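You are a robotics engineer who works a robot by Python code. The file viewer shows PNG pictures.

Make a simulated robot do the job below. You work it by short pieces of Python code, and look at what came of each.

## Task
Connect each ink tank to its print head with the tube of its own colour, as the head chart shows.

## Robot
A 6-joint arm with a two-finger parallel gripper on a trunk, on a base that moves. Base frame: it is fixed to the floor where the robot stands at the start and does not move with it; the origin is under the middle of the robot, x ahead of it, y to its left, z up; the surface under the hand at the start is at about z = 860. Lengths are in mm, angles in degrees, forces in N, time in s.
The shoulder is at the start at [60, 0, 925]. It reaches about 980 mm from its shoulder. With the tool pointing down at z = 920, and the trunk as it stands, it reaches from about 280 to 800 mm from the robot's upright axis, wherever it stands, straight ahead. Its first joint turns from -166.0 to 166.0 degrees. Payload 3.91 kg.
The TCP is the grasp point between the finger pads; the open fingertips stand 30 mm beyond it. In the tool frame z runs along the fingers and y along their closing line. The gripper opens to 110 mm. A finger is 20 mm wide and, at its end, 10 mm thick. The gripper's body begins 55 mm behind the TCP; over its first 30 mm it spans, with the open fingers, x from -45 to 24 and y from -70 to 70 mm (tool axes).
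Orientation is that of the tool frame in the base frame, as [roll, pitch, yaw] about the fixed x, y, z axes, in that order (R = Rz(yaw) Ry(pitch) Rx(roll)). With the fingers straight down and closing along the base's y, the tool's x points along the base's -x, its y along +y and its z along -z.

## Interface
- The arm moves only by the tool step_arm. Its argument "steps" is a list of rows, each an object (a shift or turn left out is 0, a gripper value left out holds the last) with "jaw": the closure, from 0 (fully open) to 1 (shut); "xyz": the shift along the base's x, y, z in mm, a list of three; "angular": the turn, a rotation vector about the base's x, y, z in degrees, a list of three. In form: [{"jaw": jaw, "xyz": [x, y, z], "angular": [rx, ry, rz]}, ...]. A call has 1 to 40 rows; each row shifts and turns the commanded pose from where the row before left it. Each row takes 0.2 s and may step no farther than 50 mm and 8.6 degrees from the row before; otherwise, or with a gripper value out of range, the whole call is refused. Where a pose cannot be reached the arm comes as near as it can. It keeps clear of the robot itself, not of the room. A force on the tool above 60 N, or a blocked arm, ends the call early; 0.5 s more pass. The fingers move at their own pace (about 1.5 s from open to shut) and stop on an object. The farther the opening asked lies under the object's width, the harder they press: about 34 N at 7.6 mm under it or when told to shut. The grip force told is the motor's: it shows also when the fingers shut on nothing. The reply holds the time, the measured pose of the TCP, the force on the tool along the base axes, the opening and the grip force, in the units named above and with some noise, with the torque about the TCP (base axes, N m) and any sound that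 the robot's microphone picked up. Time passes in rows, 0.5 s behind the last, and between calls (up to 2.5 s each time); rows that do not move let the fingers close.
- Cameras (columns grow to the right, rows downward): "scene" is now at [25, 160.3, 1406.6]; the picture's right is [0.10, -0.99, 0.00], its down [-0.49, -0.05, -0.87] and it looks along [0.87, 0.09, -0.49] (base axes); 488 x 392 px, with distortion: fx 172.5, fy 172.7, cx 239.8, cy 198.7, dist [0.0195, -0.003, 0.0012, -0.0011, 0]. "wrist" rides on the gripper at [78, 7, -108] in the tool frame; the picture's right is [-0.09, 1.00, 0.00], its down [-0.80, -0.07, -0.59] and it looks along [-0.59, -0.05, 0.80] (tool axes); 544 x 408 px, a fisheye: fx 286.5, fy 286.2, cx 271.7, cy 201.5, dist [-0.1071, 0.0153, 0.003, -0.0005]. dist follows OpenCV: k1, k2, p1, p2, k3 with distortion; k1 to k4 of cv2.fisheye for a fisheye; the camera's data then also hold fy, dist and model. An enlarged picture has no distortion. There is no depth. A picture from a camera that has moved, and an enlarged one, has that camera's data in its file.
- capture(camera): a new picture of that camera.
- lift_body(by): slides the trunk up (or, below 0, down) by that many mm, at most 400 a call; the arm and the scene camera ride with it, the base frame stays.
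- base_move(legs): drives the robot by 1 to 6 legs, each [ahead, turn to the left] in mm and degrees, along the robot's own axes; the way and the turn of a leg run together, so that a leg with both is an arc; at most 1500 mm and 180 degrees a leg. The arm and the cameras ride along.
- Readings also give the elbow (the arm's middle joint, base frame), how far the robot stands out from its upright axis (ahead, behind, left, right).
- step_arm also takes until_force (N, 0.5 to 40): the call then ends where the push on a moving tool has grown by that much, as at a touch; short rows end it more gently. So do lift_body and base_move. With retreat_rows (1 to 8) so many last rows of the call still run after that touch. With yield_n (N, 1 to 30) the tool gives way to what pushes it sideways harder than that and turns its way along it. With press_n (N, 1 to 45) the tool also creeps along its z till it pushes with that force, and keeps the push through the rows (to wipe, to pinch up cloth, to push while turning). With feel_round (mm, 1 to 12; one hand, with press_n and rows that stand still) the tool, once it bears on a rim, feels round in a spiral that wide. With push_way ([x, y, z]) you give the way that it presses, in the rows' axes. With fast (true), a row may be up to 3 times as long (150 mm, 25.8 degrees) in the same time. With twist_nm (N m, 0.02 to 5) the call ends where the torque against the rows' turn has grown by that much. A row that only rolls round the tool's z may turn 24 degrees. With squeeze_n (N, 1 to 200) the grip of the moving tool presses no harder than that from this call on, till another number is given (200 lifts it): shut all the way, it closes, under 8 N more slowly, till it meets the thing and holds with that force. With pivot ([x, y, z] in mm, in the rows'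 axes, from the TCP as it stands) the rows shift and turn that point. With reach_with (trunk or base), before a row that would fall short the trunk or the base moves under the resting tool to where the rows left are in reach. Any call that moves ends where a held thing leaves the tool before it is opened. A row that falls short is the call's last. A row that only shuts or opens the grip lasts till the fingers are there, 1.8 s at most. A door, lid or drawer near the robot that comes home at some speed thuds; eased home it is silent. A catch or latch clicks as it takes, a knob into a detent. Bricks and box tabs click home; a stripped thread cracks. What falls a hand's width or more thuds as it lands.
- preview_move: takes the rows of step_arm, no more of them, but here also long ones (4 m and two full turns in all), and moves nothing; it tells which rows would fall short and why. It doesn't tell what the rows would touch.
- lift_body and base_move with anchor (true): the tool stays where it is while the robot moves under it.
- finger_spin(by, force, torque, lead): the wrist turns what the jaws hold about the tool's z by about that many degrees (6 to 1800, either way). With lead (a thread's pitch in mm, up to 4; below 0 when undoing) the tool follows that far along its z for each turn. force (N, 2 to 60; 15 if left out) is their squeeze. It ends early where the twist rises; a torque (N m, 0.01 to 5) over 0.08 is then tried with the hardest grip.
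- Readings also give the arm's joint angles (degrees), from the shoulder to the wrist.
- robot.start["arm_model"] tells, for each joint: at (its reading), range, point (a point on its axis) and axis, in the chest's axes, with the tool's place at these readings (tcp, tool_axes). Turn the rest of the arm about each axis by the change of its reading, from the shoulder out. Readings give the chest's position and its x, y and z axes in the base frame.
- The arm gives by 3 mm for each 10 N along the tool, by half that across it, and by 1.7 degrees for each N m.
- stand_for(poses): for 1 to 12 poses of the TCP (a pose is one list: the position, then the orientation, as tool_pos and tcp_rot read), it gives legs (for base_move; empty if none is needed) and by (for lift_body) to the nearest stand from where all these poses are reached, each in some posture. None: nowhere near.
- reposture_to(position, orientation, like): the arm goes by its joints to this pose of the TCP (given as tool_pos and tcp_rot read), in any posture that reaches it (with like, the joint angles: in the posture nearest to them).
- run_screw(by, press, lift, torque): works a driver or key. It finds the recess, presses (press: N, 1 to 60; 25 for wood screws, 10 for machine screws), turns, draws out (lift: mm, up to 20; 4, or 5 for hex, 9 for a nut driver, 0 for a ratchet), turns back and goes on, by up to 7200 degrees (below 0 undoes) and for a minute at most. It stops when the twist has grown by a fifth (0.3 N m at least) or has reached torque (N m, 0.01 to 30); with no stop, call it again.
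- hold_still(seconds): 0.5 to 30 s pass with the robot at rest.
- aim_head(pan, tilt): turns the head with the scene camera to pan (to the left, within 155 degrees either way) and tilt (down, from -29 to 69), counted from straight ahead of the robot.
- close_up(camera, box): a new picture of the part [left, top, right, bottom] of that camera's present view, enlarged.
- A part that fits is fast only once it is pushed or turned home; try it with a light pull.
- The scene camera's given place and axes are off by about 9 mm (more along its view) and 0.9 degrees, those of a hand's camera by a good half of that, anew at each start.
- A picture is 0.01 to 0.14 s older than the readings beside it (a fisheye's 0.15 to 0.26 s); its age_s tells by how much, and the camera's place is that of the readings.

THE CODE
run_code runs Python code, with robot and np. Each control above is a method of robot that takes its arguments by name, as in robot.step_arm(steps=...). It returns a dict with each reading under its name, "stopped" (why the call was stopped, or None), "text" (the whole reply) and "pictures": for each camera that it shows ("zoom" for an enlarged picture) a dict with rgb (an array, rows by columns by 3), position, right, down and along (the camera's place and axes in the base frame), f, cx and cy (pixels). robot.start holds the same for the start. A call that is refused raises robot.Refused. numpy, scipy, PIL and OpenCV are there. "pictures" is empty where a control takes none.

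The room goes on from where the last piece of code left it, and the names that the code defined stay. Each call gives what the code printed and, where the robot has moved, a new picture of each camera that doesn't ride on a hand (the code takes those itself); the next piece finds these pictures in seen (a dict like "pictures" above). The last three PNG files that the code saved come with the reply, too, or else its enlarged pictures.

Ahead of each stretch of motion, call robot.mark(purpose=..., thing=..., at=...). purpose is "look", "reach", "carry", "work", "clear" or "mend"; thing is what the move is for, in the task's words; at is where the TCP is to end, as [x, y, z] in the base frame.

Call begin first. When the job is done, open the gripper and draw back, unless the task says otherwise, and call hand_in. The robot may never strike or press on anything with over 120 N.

Request:
begin()

```text
The code runs in /workdir/runs/start0.
time: 0.0
tool_pos: [418.7, -90.9, 1051.5]
tcp_rot: [-180.0, 0.1, 180.0]
force: [0.4, -0.9, 1.5]
ft_torque: [0.02, -0.02, -0.02]
gripper_width: 110.0
gripper_force: 0.0
joint angles: [14.3, -4.8, 0.0, 111.6, 0.0, 73.2, -14.3]
elbow: [63.2, -2.5, 1328.9]
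trunk travel left (down, up): [-350.0, 260.0]
robot x, y, heading: [-1.4, 2.2, 0.3]
stands out: [465.0, 260.0, 263.0, 263.0]
chest position: [-0.8, 0.6, 925.1]
chest axes: [[1.0, 0.0, 0.0], [0.0, 1.0, 0.0], [0.0, 0.0, 1.0]]
head pan, tilt: [5.7, 29.2]
at 0 s; pictures: scene
```

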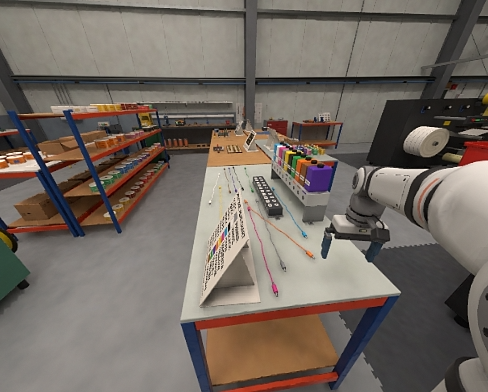

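```python
import pprint
s=robot.start
for k,v in s.items():
    if k!='pictures': print(k, v)
for k,v in s['pictures'].items():
    print(k,{a:b for a,b in v.items() if a!='rgb'})
from PIL import Image
def save(p,name):
    Image.fromarray(p['rgb']).save(name)
r=robot.close_up(camera='scene',box=[180,130,350,310])
print(r['text'])
p=r['pictures']['zoom']; print(p['rgb'].shape,{a:b for a,b in p.items() if a!='rgb'})
save(p,'a.png')
r=robot.capture(camera='wrist'); p=r['pictures']['wrist']; save(p,'b.png'); print({a:b for a,b in p.items() if a!='rgb'})
```

```text
stopped None
text time: 0.0
tool_pos: [418.7, -90.9, 1051.5]
tcp_rot: [-180.0, 0.1, 180.0]
force: [0.4, -0.9, 1.5]
ft_torque: [0.02, -0.02, -0.02]
gripper_width: 110.0
gripper_force: 0.0
joint angles: [14.3, -4.8, 0.0, 111.6, 0.0, 73.2, -14.3]
elbow: [63.2, -2.5, 1328.9]
trunk travel left (down, up): [-350.0, 260.0]
robot x, y, heading: [-1.4, 2.2, 0.3]
stands out: [465.0, 260.0, 263.0, 263.0]
chest position: [-0.8, 0.6, 925.1]
chest axes: [[1.0, 0.0, 0.0], [0.0, 1.0, 0.0], [0.0, 0.0, 1.0]]
head pan, tilt: [5.7, 29.2]
time 0.0
tool_pos [418.7, -90.9, 1051.5]
tcp_rot [-180.0, 0.1, 180.0]
force [0.4, -0.9, 1.5]
ft_torque [0.02, -0.02, -0.02]
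gripper_width 110.0
gripper_force 0.0
joint angles [14.3, -4.8, 0.0, 111.6, 0.0, 73.2, -14.3]
elbow [63.2, -2.5, 1328.9]
trunk travel left (down, up) [-350.0, 260.0]
robot x, y, heading [-1.4, 2.2, 0.3]
stands out [465.0, 260.0, 263.0, 263.0]
chest position [-0.8, 0.6, 925.1]
chest axes [[1.0, 0.0, 0.0], [0.0, 1.0, 0.0], [0.0, 0.0, 1.0]]
head pan, tilt [5.7, 29.2]
arm_model {'at': [14.28, -4.8, 0.0, 111.57, 0.0, 73.22, -14.27], 'range': [[-164.0, 164.0], [-84.0, 118.0], [0.0, 0.0], [2.0, 147.0], [-164.0, 164.0], [-115.0, 115.0], [-172.0, 172.0]], 'point': [[60.0, 0.0, -159.8], [60.0, 0.0, 0.2], [50.2, 2.5, 119.7], [64.0, -1.1, 401.9], [184.4, -31.7, 403.9], [417.9, -91.1, 331.3], [417.9, -91.1, 261.3]], 'axis': [[0.0, 0.0, -1.0], [0.2466, 0.9691, 0.0], [0.0, 0.0, 0.0], [0.2466, 0.9691, 0.0], [0.9279, -0.2361, -0.2886], [0.2466, 0.9691, 0.0], [0.0001, -0.0001, -1.0]], 'slides': [False, False, False, False, False, False, False], 'tcp': [417.9, -91.1, 126.3], 'tool_axes': [[-1.0, 0.0, -0.0001], [0.0, 1.0, -0.0001], [0.0001, -0.0001, -1.0]]}
scene {'position': array([  25. ,  160.3, 1406.6]), 'right': array([ 0.1002, -0.995 ,  0.    ]), 'down': array([-0.4852, -0.0489, -0.8731]), 'along': array([ 0.8687,  0.0874, -0.4876]), 'f': 172.5, 'cx': 239.8, 'cy': 198.7, 'fy': 172.7, 'dist': array([ 0.0195, -0.003 ,  0.0012, -0.0011,  0.    ]), 'model': 'radial', 'age_s': 0.02}
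wrist {'position': array([ 341.4,  -83.7, 1158.6]), 'right': array([8.810e-02, 9.961e-01, 2.000e-04]), 'down': array([ 0.8007, -0.0709,  0.5948]), 'along': array([ 0.5925, -0.0522, -0.8039]), 'f': 286.5, 'cx': 271.7, 'cy': 201.5, 'fy': 286.2, 'dist': array([-0.1071,  0.0153,  0.003 , -0.0005]), 'model': 'fisheye', 'age_s': 0.239}
2.19 times; it has an f, cx and cy of its own
(392, 488, 3) {'position': array([  25. ,  160.3, 1406.6]), 'right': array([ 0.1002, -0.995 ,  0.    ]), 'down': array([-0.4852, -0.0489, -0.8731]), 'along': array([ 0.8687,  0.0874, -0.4876]), 'f': 378.4, 'cx': 189.1, 'cy': 150.1, 'age_s': 0.02}
{'position': array([ 341.4,  -83.7, 1158.6]), 'right': array([8.810e-02, 9.961e-01, 2.000e-04]), 'down': array([ 0.8007, -0.0709,  0.5948]), 'along': array([ 0.5925, -0.0522, -0.8039]), 'f': 286.5, 'cx': 271.7, 'cy': 201.5, 'fy': 286.2, 'dist': array([-0.1071,  0.0153,  0.003 , -0.0005]), 'model': 'fisheye', 'age_s': 0.239}
at 0 s; pictures: a.png, b.png
```

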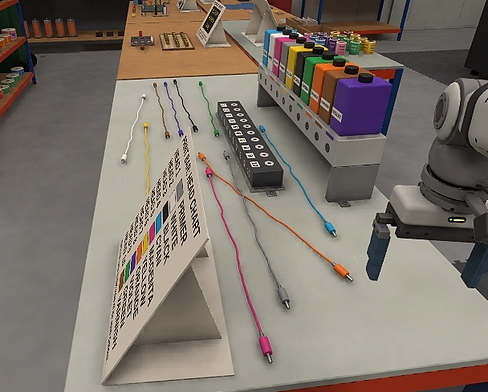

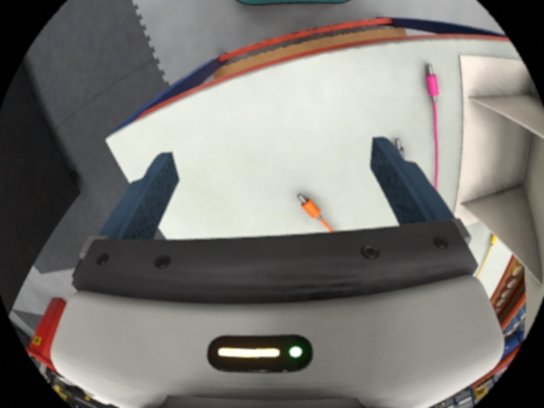

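```python
def zoom(cam,box,name,scale=2):
    r=robot.close_up(camera=cam,box=box); p=r['pictures']['zoom']
    im=Image.fromarray(p['rgb']); 
    if scale!=1: im=im.resize((im.width*scale,im.height*scale),Image.LANCZOS)
    im.save(name); return p
z1=zoom('scene',[190,185,270,310],'a.png')
z2=zoom('scene',[255,140,340,225],'b.png')
z3=zoom('scene',[200,155,285,225],'c.png')
```

```text
at 0 s; pictures: a.png, b.png, c.png
```

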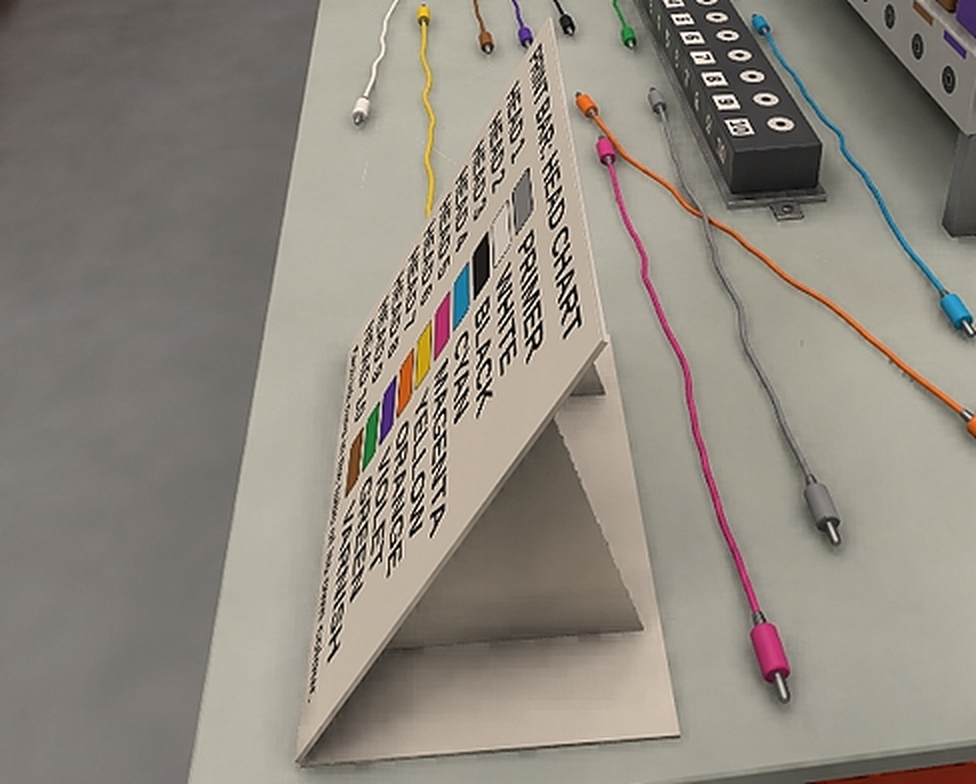

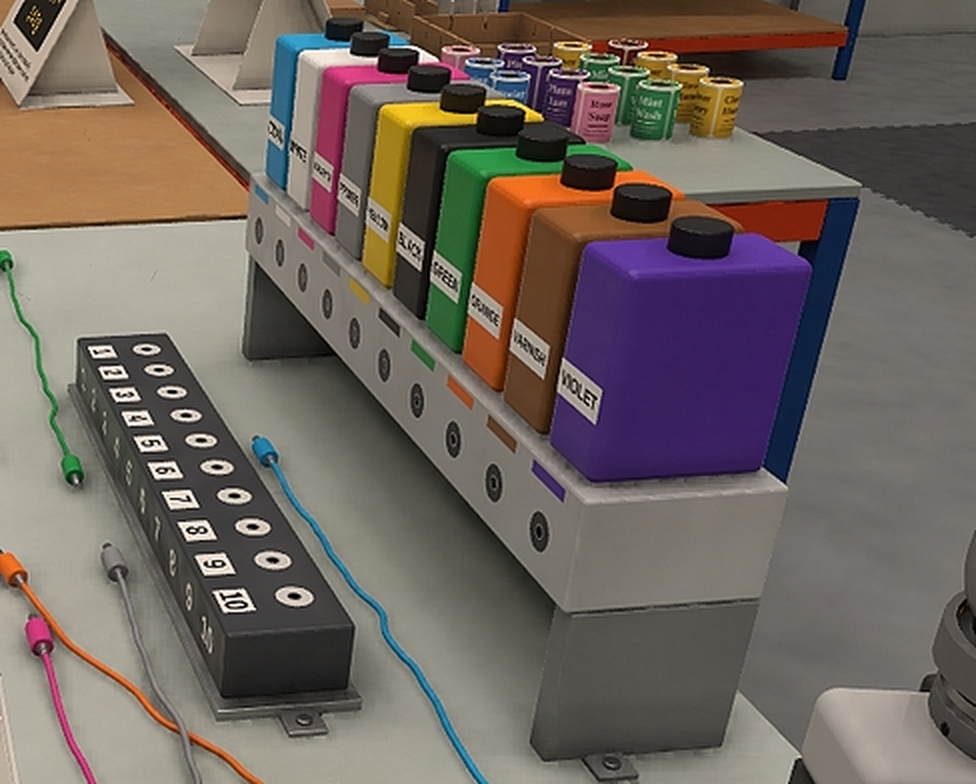

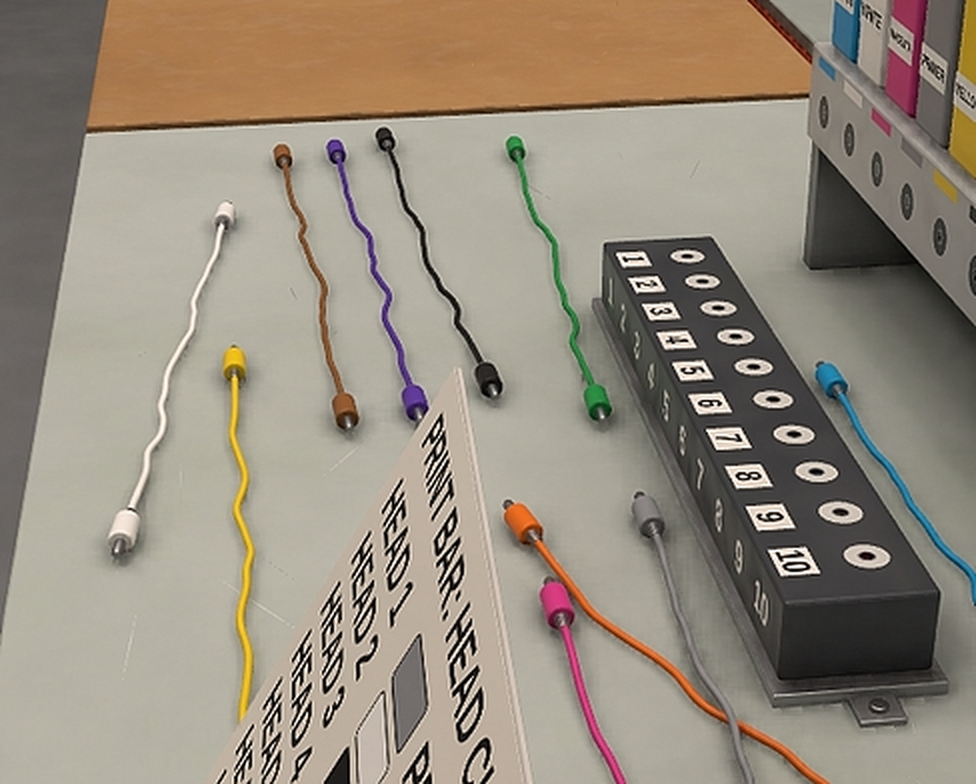

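```python
import cv2
def ray(p,u,v):
    if 'dist' in p and p.get('dist') is not None and 'model' in p:
        K=np.array([[p['f'],0,p['cx']],[0,p.get('fy',p['f']),p['cy']],[0,0,1.]])
        pt=np.array([[[u,v]]],float)
        if p['model']=='fisheye': x,y=cv2.fisheye.undistortPoints(pt,K,np.array(p['dist'],float))[0,0]
        else: x,y=cv2.undistortPoints(pt,K,np.array(p['dist'],float))[0,0]
    else:
        x=(u-p['cx'])/p['f']; y=(v-p['cy'])/p['f']
    d=x*np.array(p['right'])+y*np.array(p['down'])+np.array(p['along'])
    return np.array(p['position'],float),d/np.linalg.norm(d)
def onz(p,u,v,z):
    o,d=ray(p,u,v); return o+d*(z-o[2])/d[2]
def proj(p,X):
    X=np.atleast_2d(np.array(X,float))-p['position']
    c=np.stack([X@p['right'],X@p['down'],X@p['along']],1)
    if 'model' in p:
        K=np.array([[p['f'],0,p['cx']],[0,p.get('fy',p['f']),p['cy']],[0,0,1.]])
        if p['model']=='fisheye': return cv2.fisheye.projectPoints(c[None],np.zeros(3),np.zeros(3),K,np.array(p['dist'],float))[0][0]
        return cv2.projectPoints(c,np.zeros(3),np.zeros(3),K,np.array(p['dist'],float))[0][:,0]
    return np.stack([p['cx']+p['f']*c[:,0]/c[:,2],p['cy']+p['f']*c[:,1]/c[:,2]],1)
def h(x): return (x+0.5)/2-0.5
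np.set_printoptions(precision=1,suppress=True,linewidth=160)
S0=robot.start['pictures']['scene']
for n,(u,v) in dict(near_l=(181,321),near_r=(401,293),far_l=(207,166)).items(): print(n,onz(S0,u,v,860))
for n,(u,v) in dict(chart_l=(300,765),chart_r=(680,737),mag=(770,650),grey=(820,500)).items(): print(n,onz(z1,h(u),h(v),865))
for n,(u,v) in dict(white1=(224,215),white2=(123,527),yel=(234,363),br1=(283,157),br2=(344,408),vi1=(337,152),vi2=(414,400),bk1=(385,139),bk2=(487,378),gr1=(515,148),gr2=(596,400),orn=(520,521),mag=(555,602),grey=(648,513),cy=(830,380),barL=(775,680),barR=(933,668)).items(): print(n,onz(z3,h(u),h(v),867))
for z in (890,900,910): print(z,onz(z3,h(686),h(257),z),onz(z3,h(866),h(556),z))
print(onz(z2,h(535),h(760),860),onz(z2,h(724),h(745),860),onz(z2,h(243),h(360),860))
z4=zoom('scene',[195,235,235,305],'a.png',1)
im=Image.fromarray(z4['rgb']).rotate(90,expand=True); im=im.resize((im.width*3,im.height*3),Image.LANCZOS); im.save('a.png')
```

```text
near_l [272.2 353.3 860. ]
near_r [ 426.3 -328.4  860. ]
far_l [1621.   644.3  860. ]
chart_l [311.5 310.  865. ]
chart_r [343.3 127.9 865. ]
mag [394.   80.4 865. ]
grey [495.3  43.  865. ]
white1 [1398.3  478.6  867. ]
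white2 [925.7 436.9 867. ]
yel [1139.3  418.1  867. ]
br1 [1533.   457.2  867. ]
br2 [1082.5  337.4  867. ]
vi1 [1549.6  414.7  867. ]
vi2 [1097.8  295.6  867. ]
bk1 [1586.2  379.3  867. ]
bk2 [1133.6  253.1  867. ]
gr1 [1574.4  268.   867. ]
gr2 [1109.2  182.7  867. ]
orn [954.3 219.  867. ]
mag [872.7 194.9 867. ]
grey [970.4 148.3 867. ]
cy [1152.6   35.5  867. ]
barL [812.9  84.5 867. ]
barR [831.1   6.9 867. ]
890 [1292.7  127.7  890. ] [896.7  36.3 890. ]
900 [1268.2  128.4  900. ] [879.8  38.7 900. ]
910 [1243.7  129.   910. ] [862.9  41.1 910. ]
[779.7 -91.6 860. ] [ 805.  -202.3  860. ] [1351.3   40.2  860. ]
at 0 s; pictures: a.png
```

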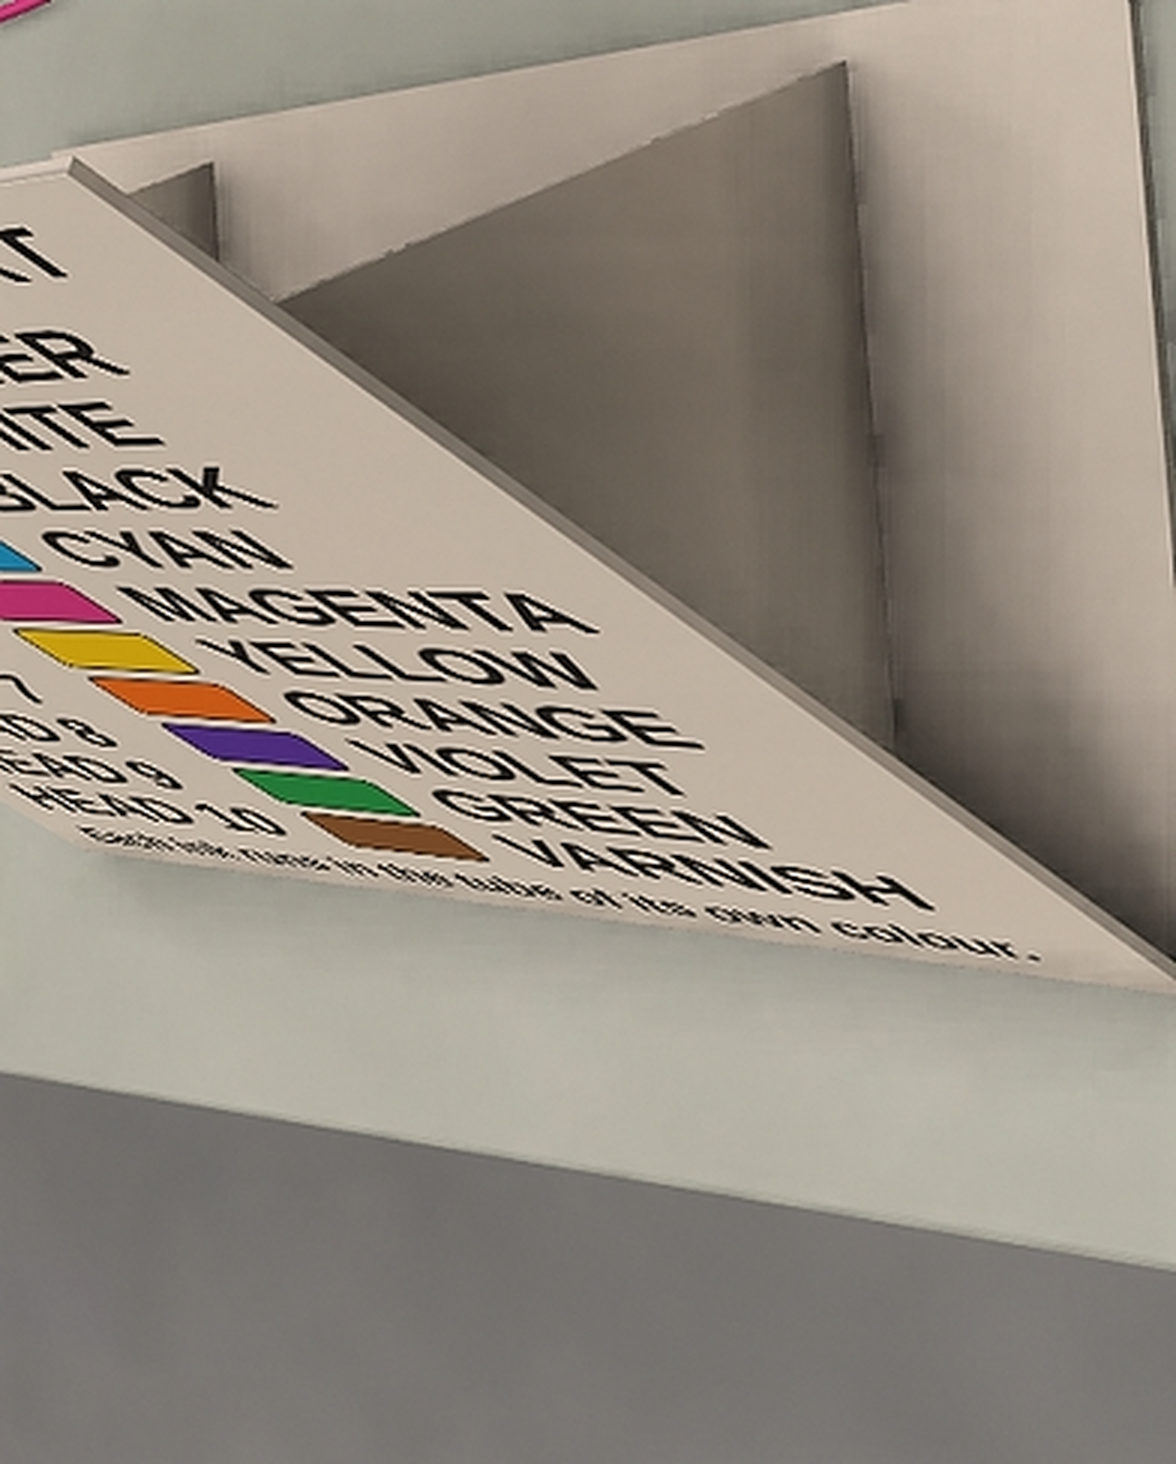

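```python
zh=zoom('scene',[315,195,400,270],'a.png')
zw=zoom('wrist',[270,170,360,240],'b.png')
zw2=zoom('wrist',[390,50,480,120],'c.png')
W0=robot.capture(camera='wrist')['pictures']['wrist']
print(onz(S0,20,290,0),onz(S0,120,233,0),onz(S0,77,237,0),onz(S0,168,170,0))
robot.mark(purpose='look',thing='floor on the way to the front of the table',at=[418.7,-90.9,1051.5])
r=robot.aim_head(pan=70,tilt=45); print(r['text'])
```

```text
[ 772.7 2106.     0. ] [1530.6 1785.     0. ] [1418.6 2235.1    0. ] [3747.9 2242.7    0. ]
time: 1.8
tool_pos: [418.7, -90.9, 1051.5]
tcp_rot: [-180.0, 0.1, 180.0]
force: [-0.2, 0.5, -0.5]
ft_torque: [-0.02, 0.02, -0.03]
gripper_width: 110.0
gripper_force: 0.0
joint angles: [14.3, -4.8, 0.0, 111.6, 0.0, 73.2, -14.3]
elbow: [63.2, -2.5, 1328.9]
trunk travel left (down, up): [-350.0, 260.0]
robot x, y, heading: [-1.4, 2.2, 0.3]
stands out: [465.0, 260.0, 274.0, 263.0]
chest position: [-0.8, 0.6, 925.1]
chest axes: [[1.0, 0.0, 0.0], [0.0, 1.0, 0.0], [0.0, 0.0, 1.0]]
head pan, tilt: [70.1, 44.9]
at 2 s; pictures: scene, a.png, b.png, c.png
```

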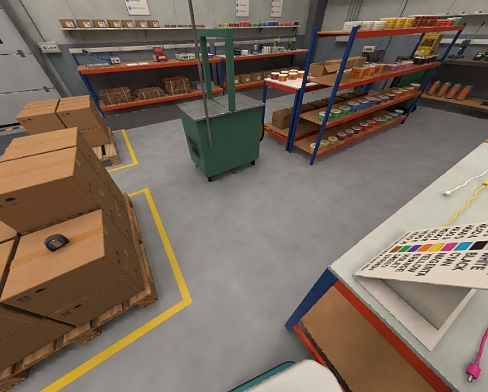

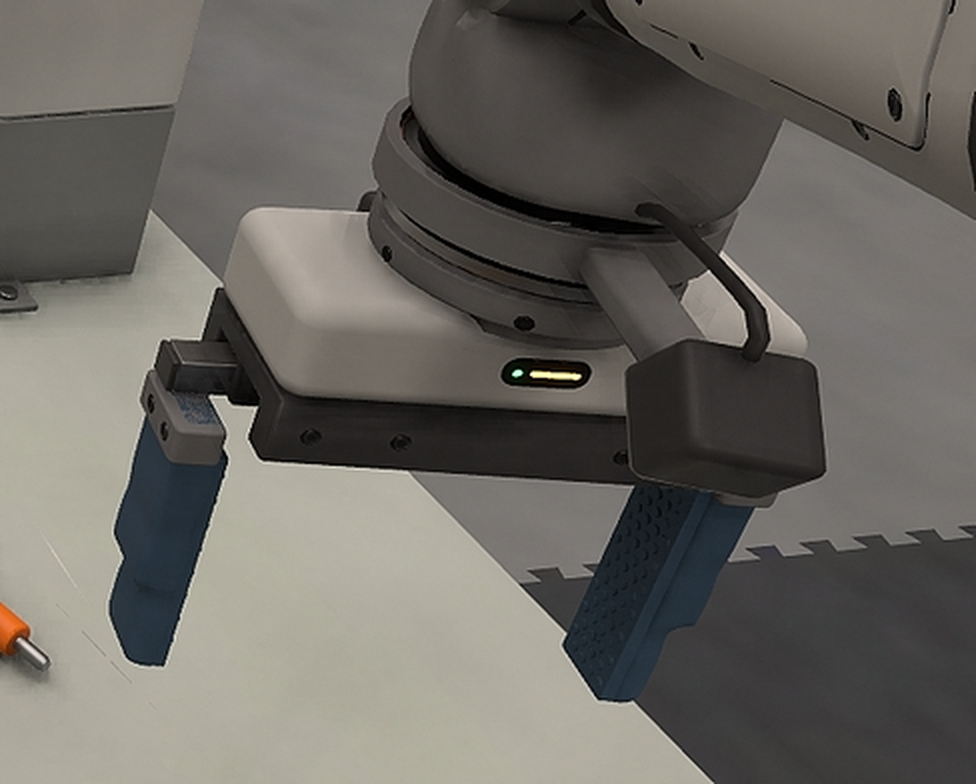

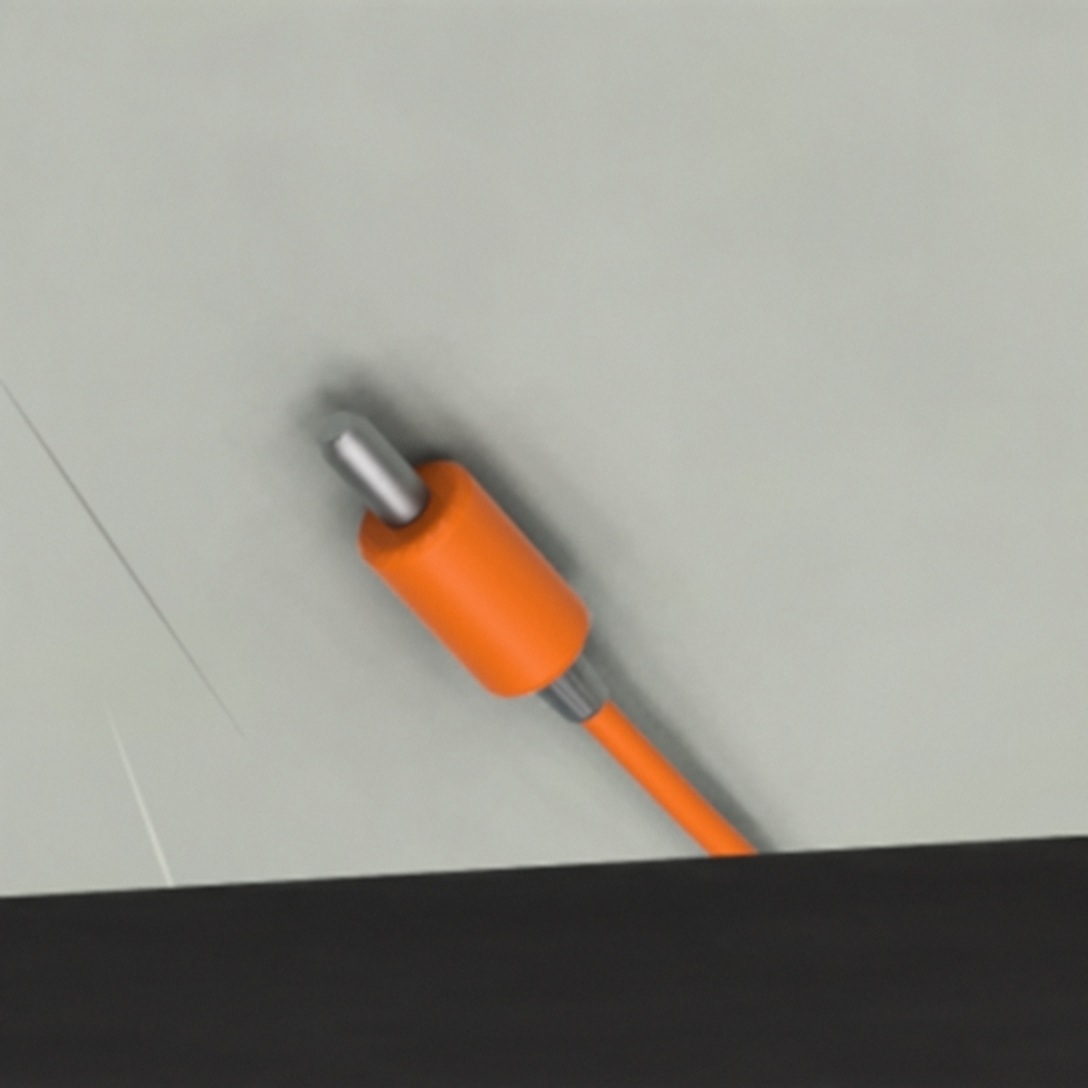

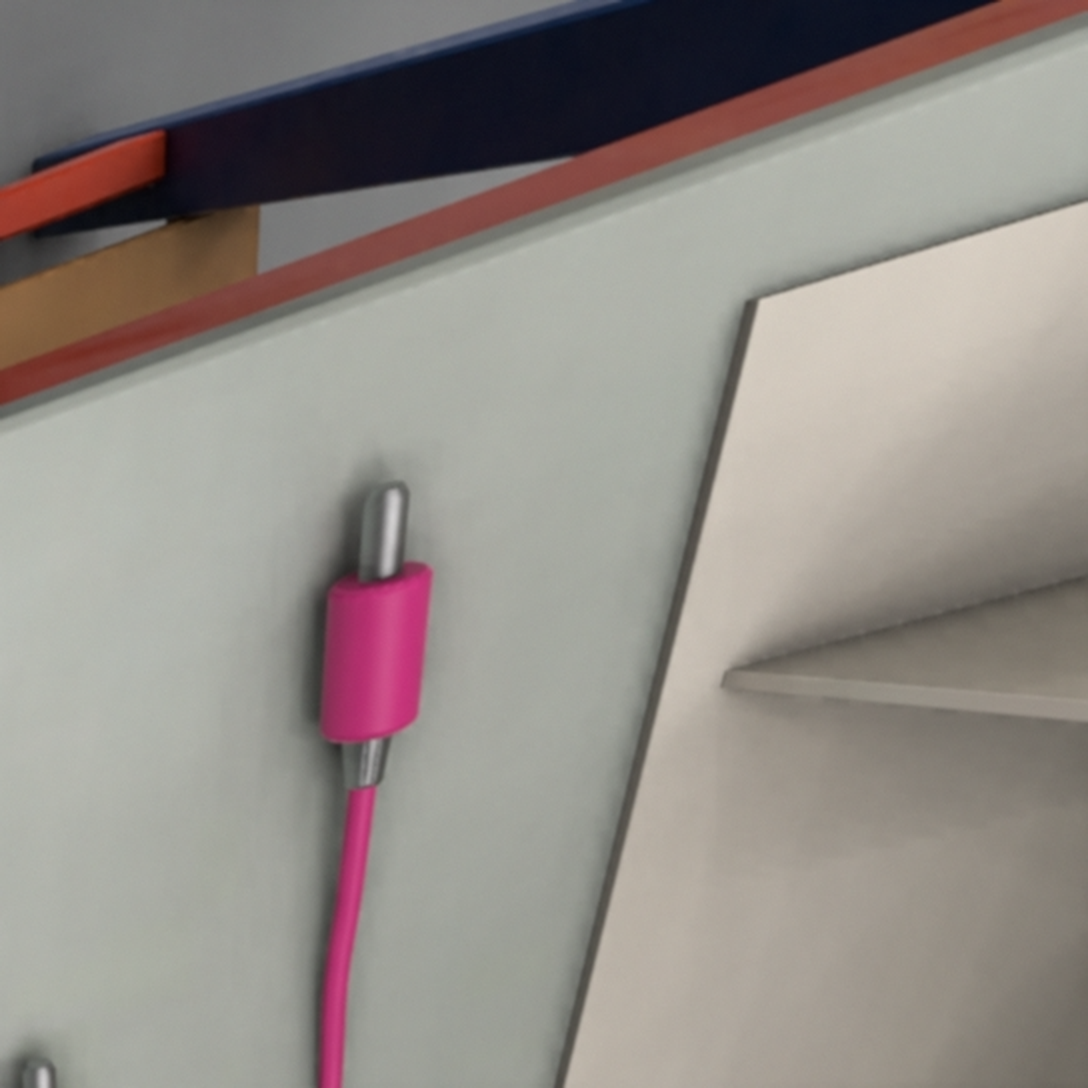

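```python
S1=seen['scene']; print({a:b for a,b in S1.items() if a!='rgb'})
for n,(u,v,z) in dict(pal1=(158,298,140),pal1f=(156,305,0),pal2=(127,196,140),pal0=(0,390,100),box1=(143,291,140),boxtop=(104,262,520),yl=(188,302,0),yl2=(146,190,0),tc=(328,267,860),te=(487,140,860),leg=(287,328,0),cart=(208,181,0),cart2=(254,165,0),base=(290,361,300)).items(): print(n,onz(S1,u,v,z))
print('orange',[onz(zw,h(u),h(v),868) for u,v in [(330,415),(410,510),(550,665),(595,712),(365,555),(455,465)]])
print('mag',[onz(zw2,h(u),h(v),868) for u,v in [(388,482),(380,575),(368,730),(362,787),(325,660),(425,650)]])
print('chart',onz(zw2,h(755),h(300),862))
print(zw['f'],zw2['f'])
Image.fromarray(S1['rgb']).resize((976,784),Image.LANCZOS).save('a.png')
```

```text
{'position': array([ -45.6,  235. , 1380. ]), 'right': array([ 0.9, -0.3,  0. ]), 'down': array([-0.2, -0.7, -0.7]), 'along': array([ 0.2,  0.7, -0.7]), 'f': 172.5, 'cx': 239.8, 'cy': 198.7, 'fy': 172.7, 'dist': array([ 0., -0.,  0., -0.,  0.]), 'model': 'radial', 'age_s': 0.028}
pal1 [-420.9  736.4  140. ]
pal1f [-477.   752.1   -0. ]
pal2 [-694.5 1834.9  140. ]
pal0 [-1161.2   598.    100. ]
box1 [-511.9  814.1  140. ]
boxtop [-558.9  852.5  520. ]
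yl [-266.7  693.3    0. ]
yl2 [-568.7 2051.7    0. ]
tc [284.4 357.6 860. ]
te [1770.2  688.7  860. ]
leg [311.4 327.4   0. ]
cart [ 156.4 1968.5    0. ]
cart2 [ 842.3 2097.7    0. ]
base [183.9 199.1 300. ]
orange [array([547. , -68.3, 868. ]), array([560.6, -59.9, 868. ]), array([584.1, -44.4, 868. ]), array([591.5, -39.2, 868. ]), array([566.4, -65. , 868. ]), array([554.9, -54.9, 868. ])]
mag [array([375.3,  93.7, 868. ]), array([389.3,  97. , 868. ]), array([414.9, 103.4, 868. ]), array([425. , 105.6, 868. ]), array([402.2,  91.7, 868. ]), array([402.1, 109.1, 868. ])]
chart [355.5 148.1 862. ]
1645.0 722.4
at 2 s; pictures: a.png
```

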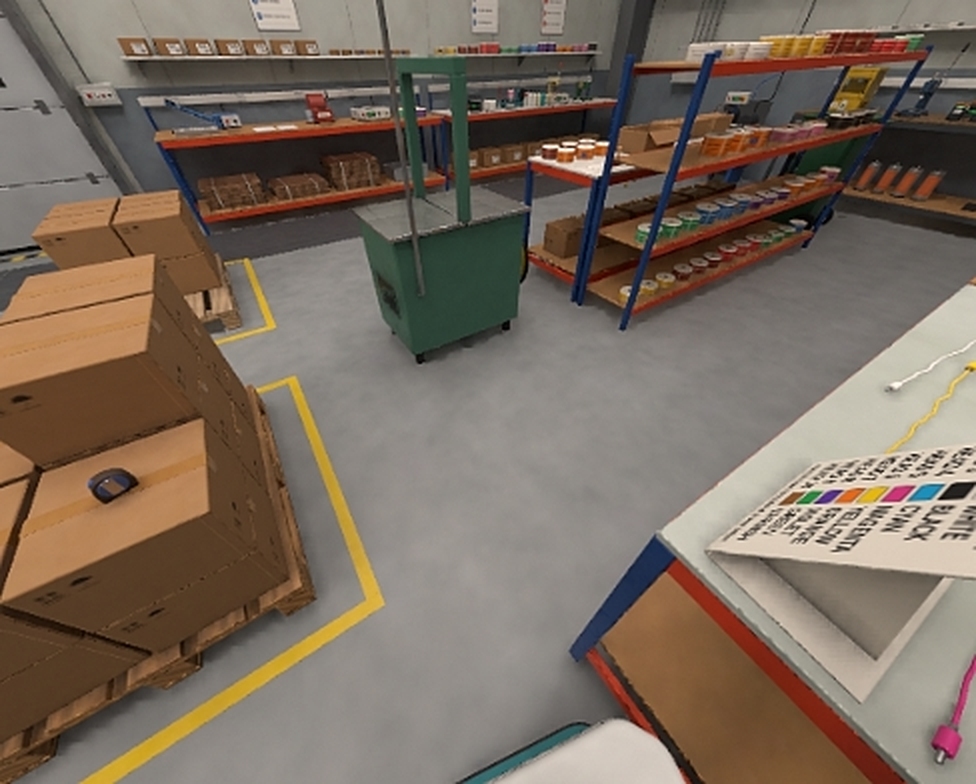

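```python
zb=zoom('scene',[215,335,365,391],'a.png')
zb2=zoom('wrist',[215,0,385,40],'b.png')
from scipy.spatial.transform import Rotation as Rot
AM=robot.start['arm_model']
def fk(q):
    # chest frame
    R=np.eye(3); t=np.zeros(3); pts=[]
    for i in range(7):
        ax=np.array(AM['axis'][i]); pt=np.array(AM['point'][i])
        pts.append(R@pt+t)
        if np.linalg.norm(ax)<.5: continue
        Ri=Rot.from_rotvec(ax/np.linalg.norm(ax)*np.radians(q[i]-AM['at'][i])).as_matrix()
        ti=pt-Ri@pt
        t=R@ti+t; R=R@Ri
    return R@np.array(AM['tcp'])+t, R@np.array(AM['tool_axes']).T, pts
from scipy.optimize import least_squares
idx=[0,1,3,4,5,6]
def ik(P,R,q0):
    def f(x):
        q=np.zeros(7); q[idx]=x
        p,r,_=fk(q)
        return np.r_[p-P,200*Rot.from_matrix(r@R.T).as_rotvec()]
    s=least_squares(f,np.array(q0,float)[idx])
    q=np.zeros(7); q[idx]=s.x
    return q,np.linalg.norm(s.fun)
def toolR(az,tilt):
    # tool z leans by tilt from straight down toward azimuth az; camera (tool x) on the side opposite to az for tilt>0
    return (Rot.from_euler('z',az,degrees=True)*Rot.from_euler('y',-tilt,degrees=True)).as_matrix()@np.diag([-1.,1,-1])
q0=AM['at']
for lift in (0,120,250):
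  print('lift',lift)
  for nm,P,az,t in [('tankL',(820,260,975),0,40),('tankR',(820,-260,975),0,40),('tankM',(820,0,975),0,40),('head',(720,200,925),0,45),('head',(720,0,925),0,45),('pick',(400,0,885),90,40),('pick',(400,0,885),90,-45),('pick',(600,100,885),90,-45),('pick',(600,100,885),90,40),('pick',(450,500,885),90,-45),('pick',(450,500,885),90,40),('pick',(800,-300,885),-90,40)]:
    q,e=ik(np.array(P)-[0,0,925+lift],toolR(az,t),[0,30,0,70,0,60,0]); print(nm,P,az,t,q,round(e,1))
```

```text
lift 0
tankL (820, 260, 975) 0 40 [-22.5  45.3   0.   57.8 -21.9  41.2  34.4] 0.0
tankR (820, -260, 975) 0 40 [ 22.5  45.3   0.   57.8  21.9  41.2 -34.4] 0.0
tankM (820, 0, 975) 0 40 [ 0.  36.5  0.  73.8  0.  29.8  0. ] 0.0
head (720, 200, 925) 0 45 [-21.2  29.5   0.   96.1 -53.3  18.6  67.1] 0.0
head (720, 0, 925) 0 45 [  0.   24.9   0.  103.8   0.    6.3  -0. ] 0.0
pick (400, 0, 885) 90 40 [  21.2   10.3    0.   132.    42.6   62.3 -140. ] 0.0
pick (400, 0, 885) 90 -45 [-23.1  12.4   0.  131.8 -45.5  65.7 -36.2] 0.0
pick (600, 100, 885) 90 -45 [-24.4  37.4   0.   89.1 -40.9  79.3 -48.1] 0.0
pick (600, 100, 885) 90 40 [   3.4   30.2    0.   100.    46.5   62.3 -120.5] 0.0
pick (450, 500, 885) 90 -45 [-58.8  66.7   0.   32.  -24.8 119.4 -35.9] 0.0
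pick (450, 500, 885) 90 40 [-43.4  29.7   0.  100.9  57.8  33.5 -91.9] 0.0
pick (800, -300, 885) -90 40 [ 12.8  69.1   0.   25.3 -39.8  78.4  83. ] 0.0
lift 120
tankL (820, 260, 975) 0 40 [-22.5  50.8   0.   66.5 -31.1  28.4  45.5] 0.0
tankR (820, -260, 975) 0 40 [ 22.5  50.8   0.   66.5  31.1  28.4 -45.5] 0.0
tankM (820, 0, 975) 0 40 [ 0.  43.3  0.  81.2  0.  15.5 -0. ] 0.0
head (720, 200, 925) 0 45 [-21.2  39.8   0.  100.   79.5 -15.1 -63.7] 0.0
head (720, 0, 925) 0 45 [  0.   36.1   0.  107.7  -0.   -8.8   0. ] 0.0
pick (400, 0, 885) 90 40 [  21.2   27.3    0.   135.1   52.9   48.7 -158. ] 0.0
pick (400, 0, 885) 90 -45 [-23.1  29.5   0.  134.2 -54.5  53.  -18.8] 0.0
pick (600, 100, 885) 90 -45 [-24.4  48.    0.   91.2 -43.3  69.9 -39.4] 0.0
pick (600, 100, 885) 90 40 [   3.4   41.5    0.   102.6   53.2   53.2 -133.1] 0.0
pick (450, 500, 885) 90 -45 [-58.8  73.3   0.   37.2 -22.7 108.6 -30.8] 0.0
pick (450, 500, 885) 90 40 [ -43.4   41.1    0.   103.5   79.8   28.3 -117.5] 0.0
pick (800, -300, 885) -90 40 [ 12.8  74.1   0.   33.7 -42.4  68.4  92.1] 0.0
lift 250
tankL (820, 260, 975) 0 40 [ -22.5   61.1    0.    67.8  132.1  -19.4 -116.2] 0.0
tankR (820, -260, 975) 0 40 [  22.5   61.1    0.    67.8 -132.2  -19.4  116.2] 0.0
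tankM (820, 0, 975) 0 40 [ 0.  54.6  0.  82.3  0.1  3.1 -0.1] 0.0
head (720, 200, 925) 0 45 [-21.2  54.1   0.   98.   45.5 -21.  -28.1] 0.0
head (720, 0, 925) 0 45 [  0.   51.3   0.  105.7  -0.  -22.    0. ] 0.0
pick (400, 0, 885) 90 40 [  21.2   48.5    0.   131.1   68.5   40.1 -179.5] 0.0
pick (400, 0, 885) 90 -45 [-23.1  50.6   0.  129.6 -67.   44.9   0.2] 0.0
pick (600, 100, 885) 90 -45 [-24.4  62.2   0.   87.1 -46.4  62.7 -31.6] 0.0
pick (600, 100, 885) 90 40 [   3.4   56.6    0.    99.2   61.5   46.9 -145.9] 0.0
pick (450, 500, 885) 90 -45 [-58.8  88.6   0.   25.6 -22.3 105.2 -29.3] 0.0
pick (450, 500, 885) 90 40 [ -43.4   56.3    0.   100.1  101.8   28.5 -142.4] 0.0
pick (800, -300, 885) -90 40 [ 12.8  89.6   0.   21.6 -43.4  65.8  94.6] 0.0
at 2 s; pictures: a.png, b.png
```

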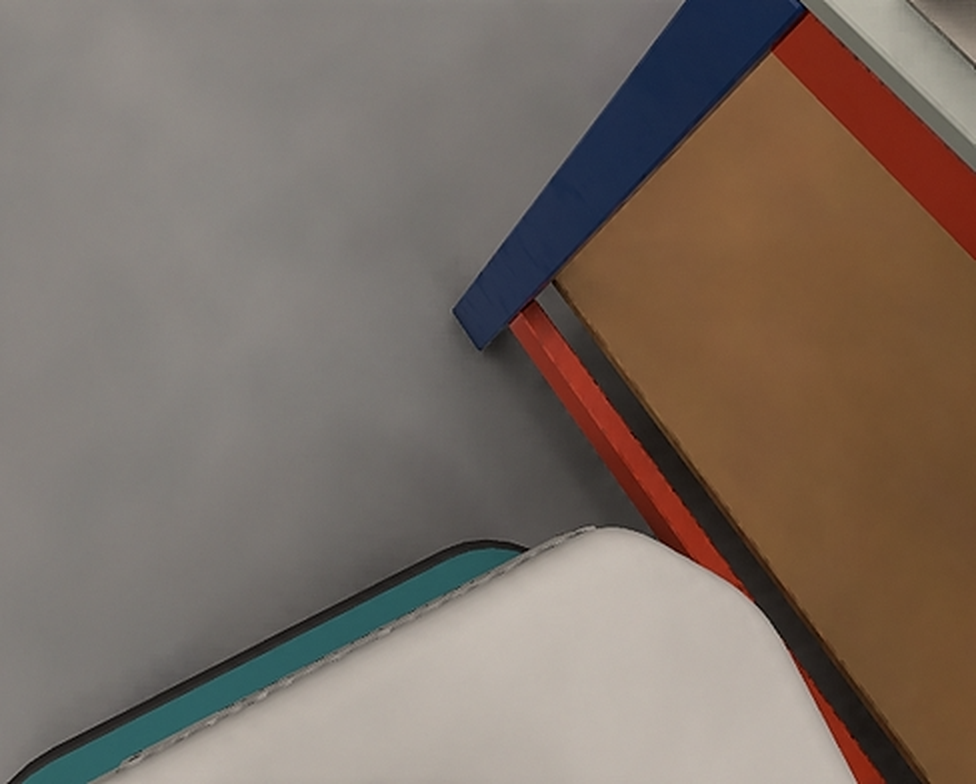

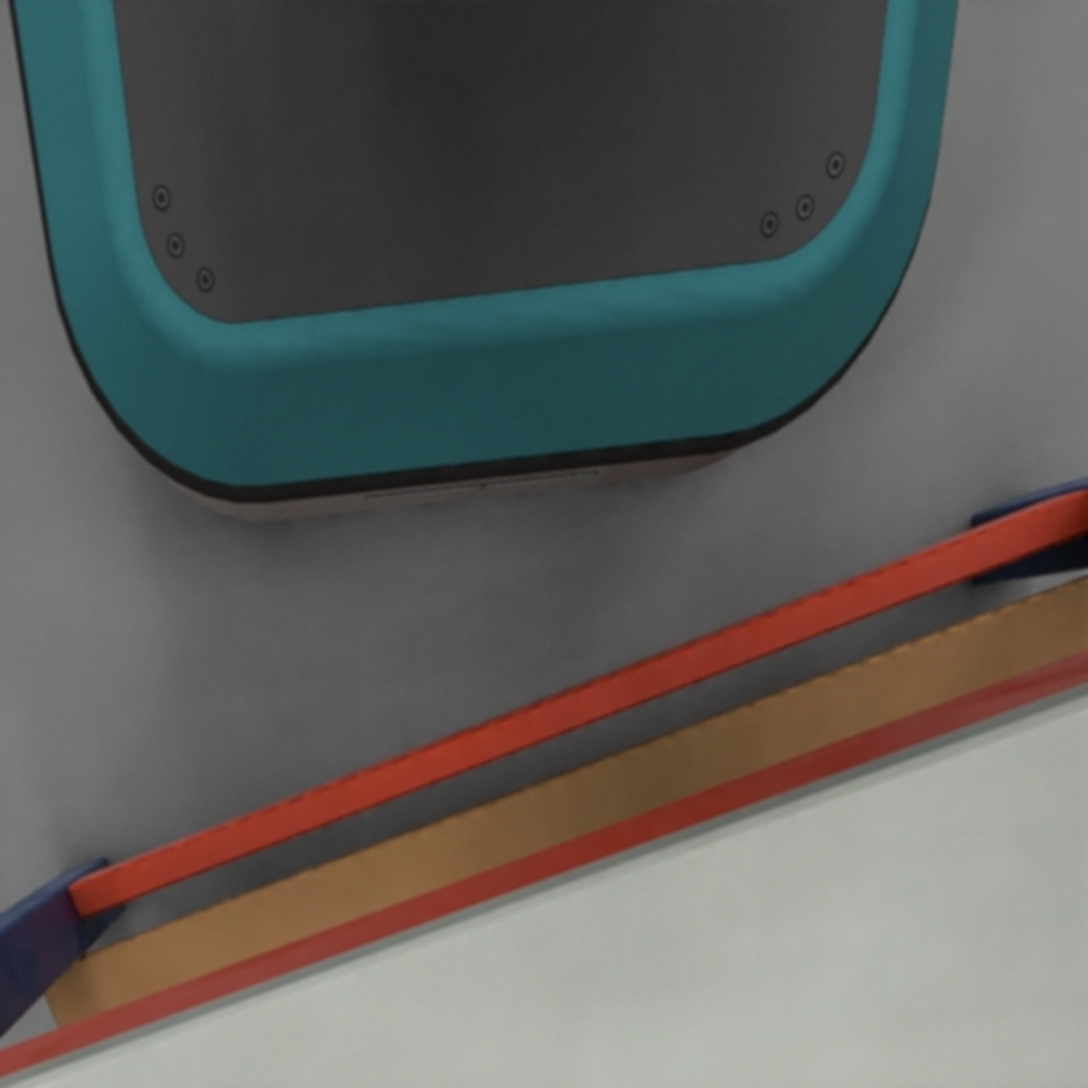

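```python
def tri(obs):
    A=np.zeros((3,3)); b=np.zeros(3); rs=[]
    for p,u,v in obs:
        o,d=ray(p,u,v); M=np.eye(3)-np.outer(d,d); A+=M; b+=M@o; rs.append((o,M))
    X=np.linalg.solve(A,b); return X,[round(float(np.linalg.norm(M@(X-o))),2) for o,M in rs]
for z in (1060,1080,1100,1120,1140): print(z,onz(z1,h(607),h(343),z),onz(z1,h(550),h(17),z))
robot.mark(purpose='look',thing='floor behind the robot',at=[418.7,-90.9,1051.5])
r=robot.aim_head(pan=140,tilt=55)
```

```text
1060 [ 405.6  172.3 1060. ] [ 747.3  232.9 1060. ]
1080 [ 383.7  171.6 1080. ] [ 705.6  228.7 1080. ]
1100 [ 361.7  170.9 1100. ] [ 664.   224.5 1100. ]
1120 [ 339.7  170.2 1120. ] [ 622.3  220.3 1120. ]
1140 [ 317.8  169.5 1140. ] [ 580.6  216.1 1140. ]
at 4 s; pictures: scene
```

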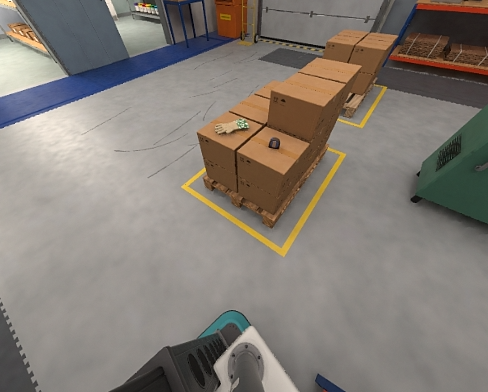

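```python
S2=seen['scene']
print(onz(S2,273,226,0),onz(S2,205,186,0),onz(S2,328,152,0),onz(S2,283,255,0),onz(S2,317,381,0))
th=np.radians(12.5); ea=np.array([np.cos(th),np.sin(th)]); eb=np.array([np.sin(th),-np.cos(th)]); C0=np.array([278.,355.])
def rectd(P,a0,a1,b0,b1):
    a=(P-C0)@ea; b=(P-C0)@eb
    da=np.maximum(np.maximum(a0-a,a-a1),0); db=np.maximum(np.maximum(b0-b,b-b1),0)
    return np.hypot(da,db)
pc=np.array([-430.,745.]); pa,pb=(pc-C0)@ea,(pc-C0)@eb
t=np.linspace(-1,1,15)*175
core=np.concatenate([np.c_[t,t*0+175],np.c_[t,t*0-175],np.c_[t*0+175,t],np.c_[t*0-175,t]])
def sim(legs,st=(0,0,0),n=25):
    x,y,hd=st; out=[]
    for L,T in legs:
        m1=m2=1e9
        for k in range(n):
            hm=np.radians(hd+T/n/2); x+=L/n*np.cos(hm); y+=L/n*np.sin(hm); hd+=T/n
            c,s=np.cos(np.radians(hd)),np.sin(np.radians(hd))
            P=core@np.array([[c,s],[-s,c]])+[x,y]
            m1=min(m1,rectd(P,0,3000,0,700).min()-88); m2=min(m2,rectd(P,pa-800,pa,pb-1200,pb).min()-88)
        out.append((x,y,hd,(np.array([x,y])-C0)@ea,(np.array([x,y])-C0)@eb,m1,m2))
    return np.array(out)
for legs in ([[-70,0],[0,92],[520,0],[700,-79.5],[300,0],[300,-90]],[[-90,20],[0,70],[480,0],[740,-77.5],[330,0],[300,-90]],[[-70,0],[0,88],[560,0],[560,-65.5],[380,0],[400,-100]]):
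    print(sim(legs))
```

```text
[-463.   851.3    0. ] [-1218.6   646.5     0. ] [-715.1 2053.3    0. ] [-239.7  729.7    0. ] [336.9 357.9   0. ]
[[ -70.     0.     0.  -416.6  271.3   54.3  511.3]
 [ -70.     0.    92.  -416.6  271.3   81.2  492. ]
 [ -88.1  519.7   92.  -321.8 -240.    97.2   82.5]
 [ 306.9 1029.9   12.5  174.3 -652.6  107.5   82.8]
 [ 599.8 1094.8   12.5  474.3 -652.6  389.6  530.1]
 [ 827.6  949.7  -77.5  665.3 -461.6  198.6  820.6]]
[[ -88.2  -15.5   20.  -437.7  282.5   56.9  536.3]
 [ -88.2  -15.5   90.  -437.7  282.5  102.3  498.4]
 [ -88.2  464.5   90.  -333.8 -186.1  103.2  109.4]
 [ 340.5  998.6   12.5  200.4 -614.8  109.5  101.1]
 [ 662.7 1070.1   12.5  530.4 -614.8  351.8  557.4]
 [ 890.6  924.9  -77.5  721.4 -423.8  160.8  878.8]]
[[ -70.     0.     0.  -416.6  271.3   54.3  511.3]
 [ -70.     0.    88.  -416.6  271.3   81.2  491.9]
 [ -50.5  559.7   88.  -276.4 -270.9   72.4  122.8]
 [ 251.7  995.2   22.5  112.9 -630.7   83.2  116.9]
 [ 602.7 1140.6   22.5  487.1 -696.7  342.8  443.9]
 [ 914.3  978.4  -77.5  756.1 -470.9  207.9  829.4]]
at 4 s; pictures: none, as the robot has not moved
```

```python
robot.mark(purpose='reach',thing='front of the table with the tubes',at=[960,500,1200])
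r=robot.step_arm(steps=[{'xyz':[0,0,d],'jaw':0.6} for d in (25,40,45,40)])
print(r['tool_pos'],r['gripper_width'])
r=robot.aim_head(pan=-12,tilt=38)
r=robot.base_move(legs=[[-90,20],[0,70],[480,0],[740,-77.5],[310,0],[300,-90]])
print(r['text'])
```

```text
[417.2, -91.8, 1203.2] 44.5
time: 25.7
tool_pos: [899.9, 521.4, 1203.8]
tcp_rot: [-180.0, -0.1, 102.7]
force: [-0.4, 0.8, -0.4]
ft_torque: [-0.02, -0.01, -0.02]
gripper_width: 44.5
gripper_force: 0.0
joint angles: [14.6, -4.4, 0.0, 87.4, 0.0, 97.0, -14.5]
elbow: [911.3, 884.6, 1327.5]
trunk travel left (down, up): [-350.0, 260.0]
robot x, y, heading: [896.3, 952.1, -77.4]
stands out: [465.0, 260.0, 263.0, 263.0]
chest position: [897.5, 949.4, 924.4]
chest axes: [[0.2204, -0.9754, -0.0003], [0.9754, 0.2204, 0.0], [0.0, -0.0003, 1.0]]
head pan, tilt: [-11.9, 38.0]
cut short: leg 4, 6
at 26 s; pictures: scene
```

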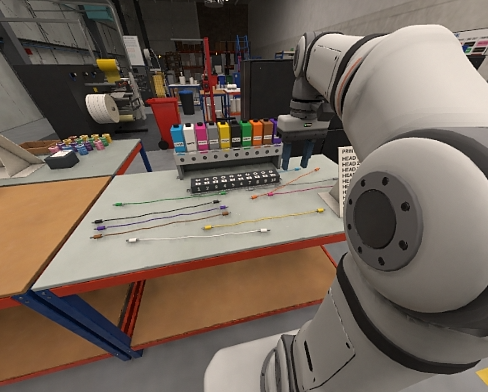

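```python
print(r['stopped'])
S3=seen['scene']; np.set_printoptions(precision=3); print({a:b for a,b in S3.items() if a!='rgb'}); np.set_printoptions(precision=1)
y1=zoom('scene',[165,115,295,205],'a.png')
y2=zoom('scene',[80,180,240,250],'b.png')
y3=zoom('scene',[225,160,345,245],'c.png')
for u,v in [(27,289),(342,234),(116,175),(325,154)]:
    P=onz(S3,u,v,860); print(P,(P[:2]-C0)@ea,(P[:2]-C0)@eb)
```

```text
None
{'position': array([1029. ,  960.3, 1391.3]), 'right': array([-1.   , -0.015,  0.   ]), 'down': array([-0.009,  0.616, -0.788]), 'along': array([ 0.011, -0.788, -0.616]), 'f': 172.5, 'cx': 239.8, 'cy': 198.7, 'fy': 172.7, 'dist': array([ 0.019, -0.003,  0.001, -0.001,  0.   ]), 'model': 'radial', 'age_s': 0.029}
[1659.7  720.4  860. ] 1427.9922219122743 -57.688873516997006
[632.  500.1 860. ] 377.0138341420703 -65.06359362803857
[1783.9   60.   860. ] 1406.3605346325219 613.9582093793774
[ 412.7 -268.8  860. ] -3.4949787650913033 638.1446844623459
at 26 s; pictures: a.png, b.png, c.png
```

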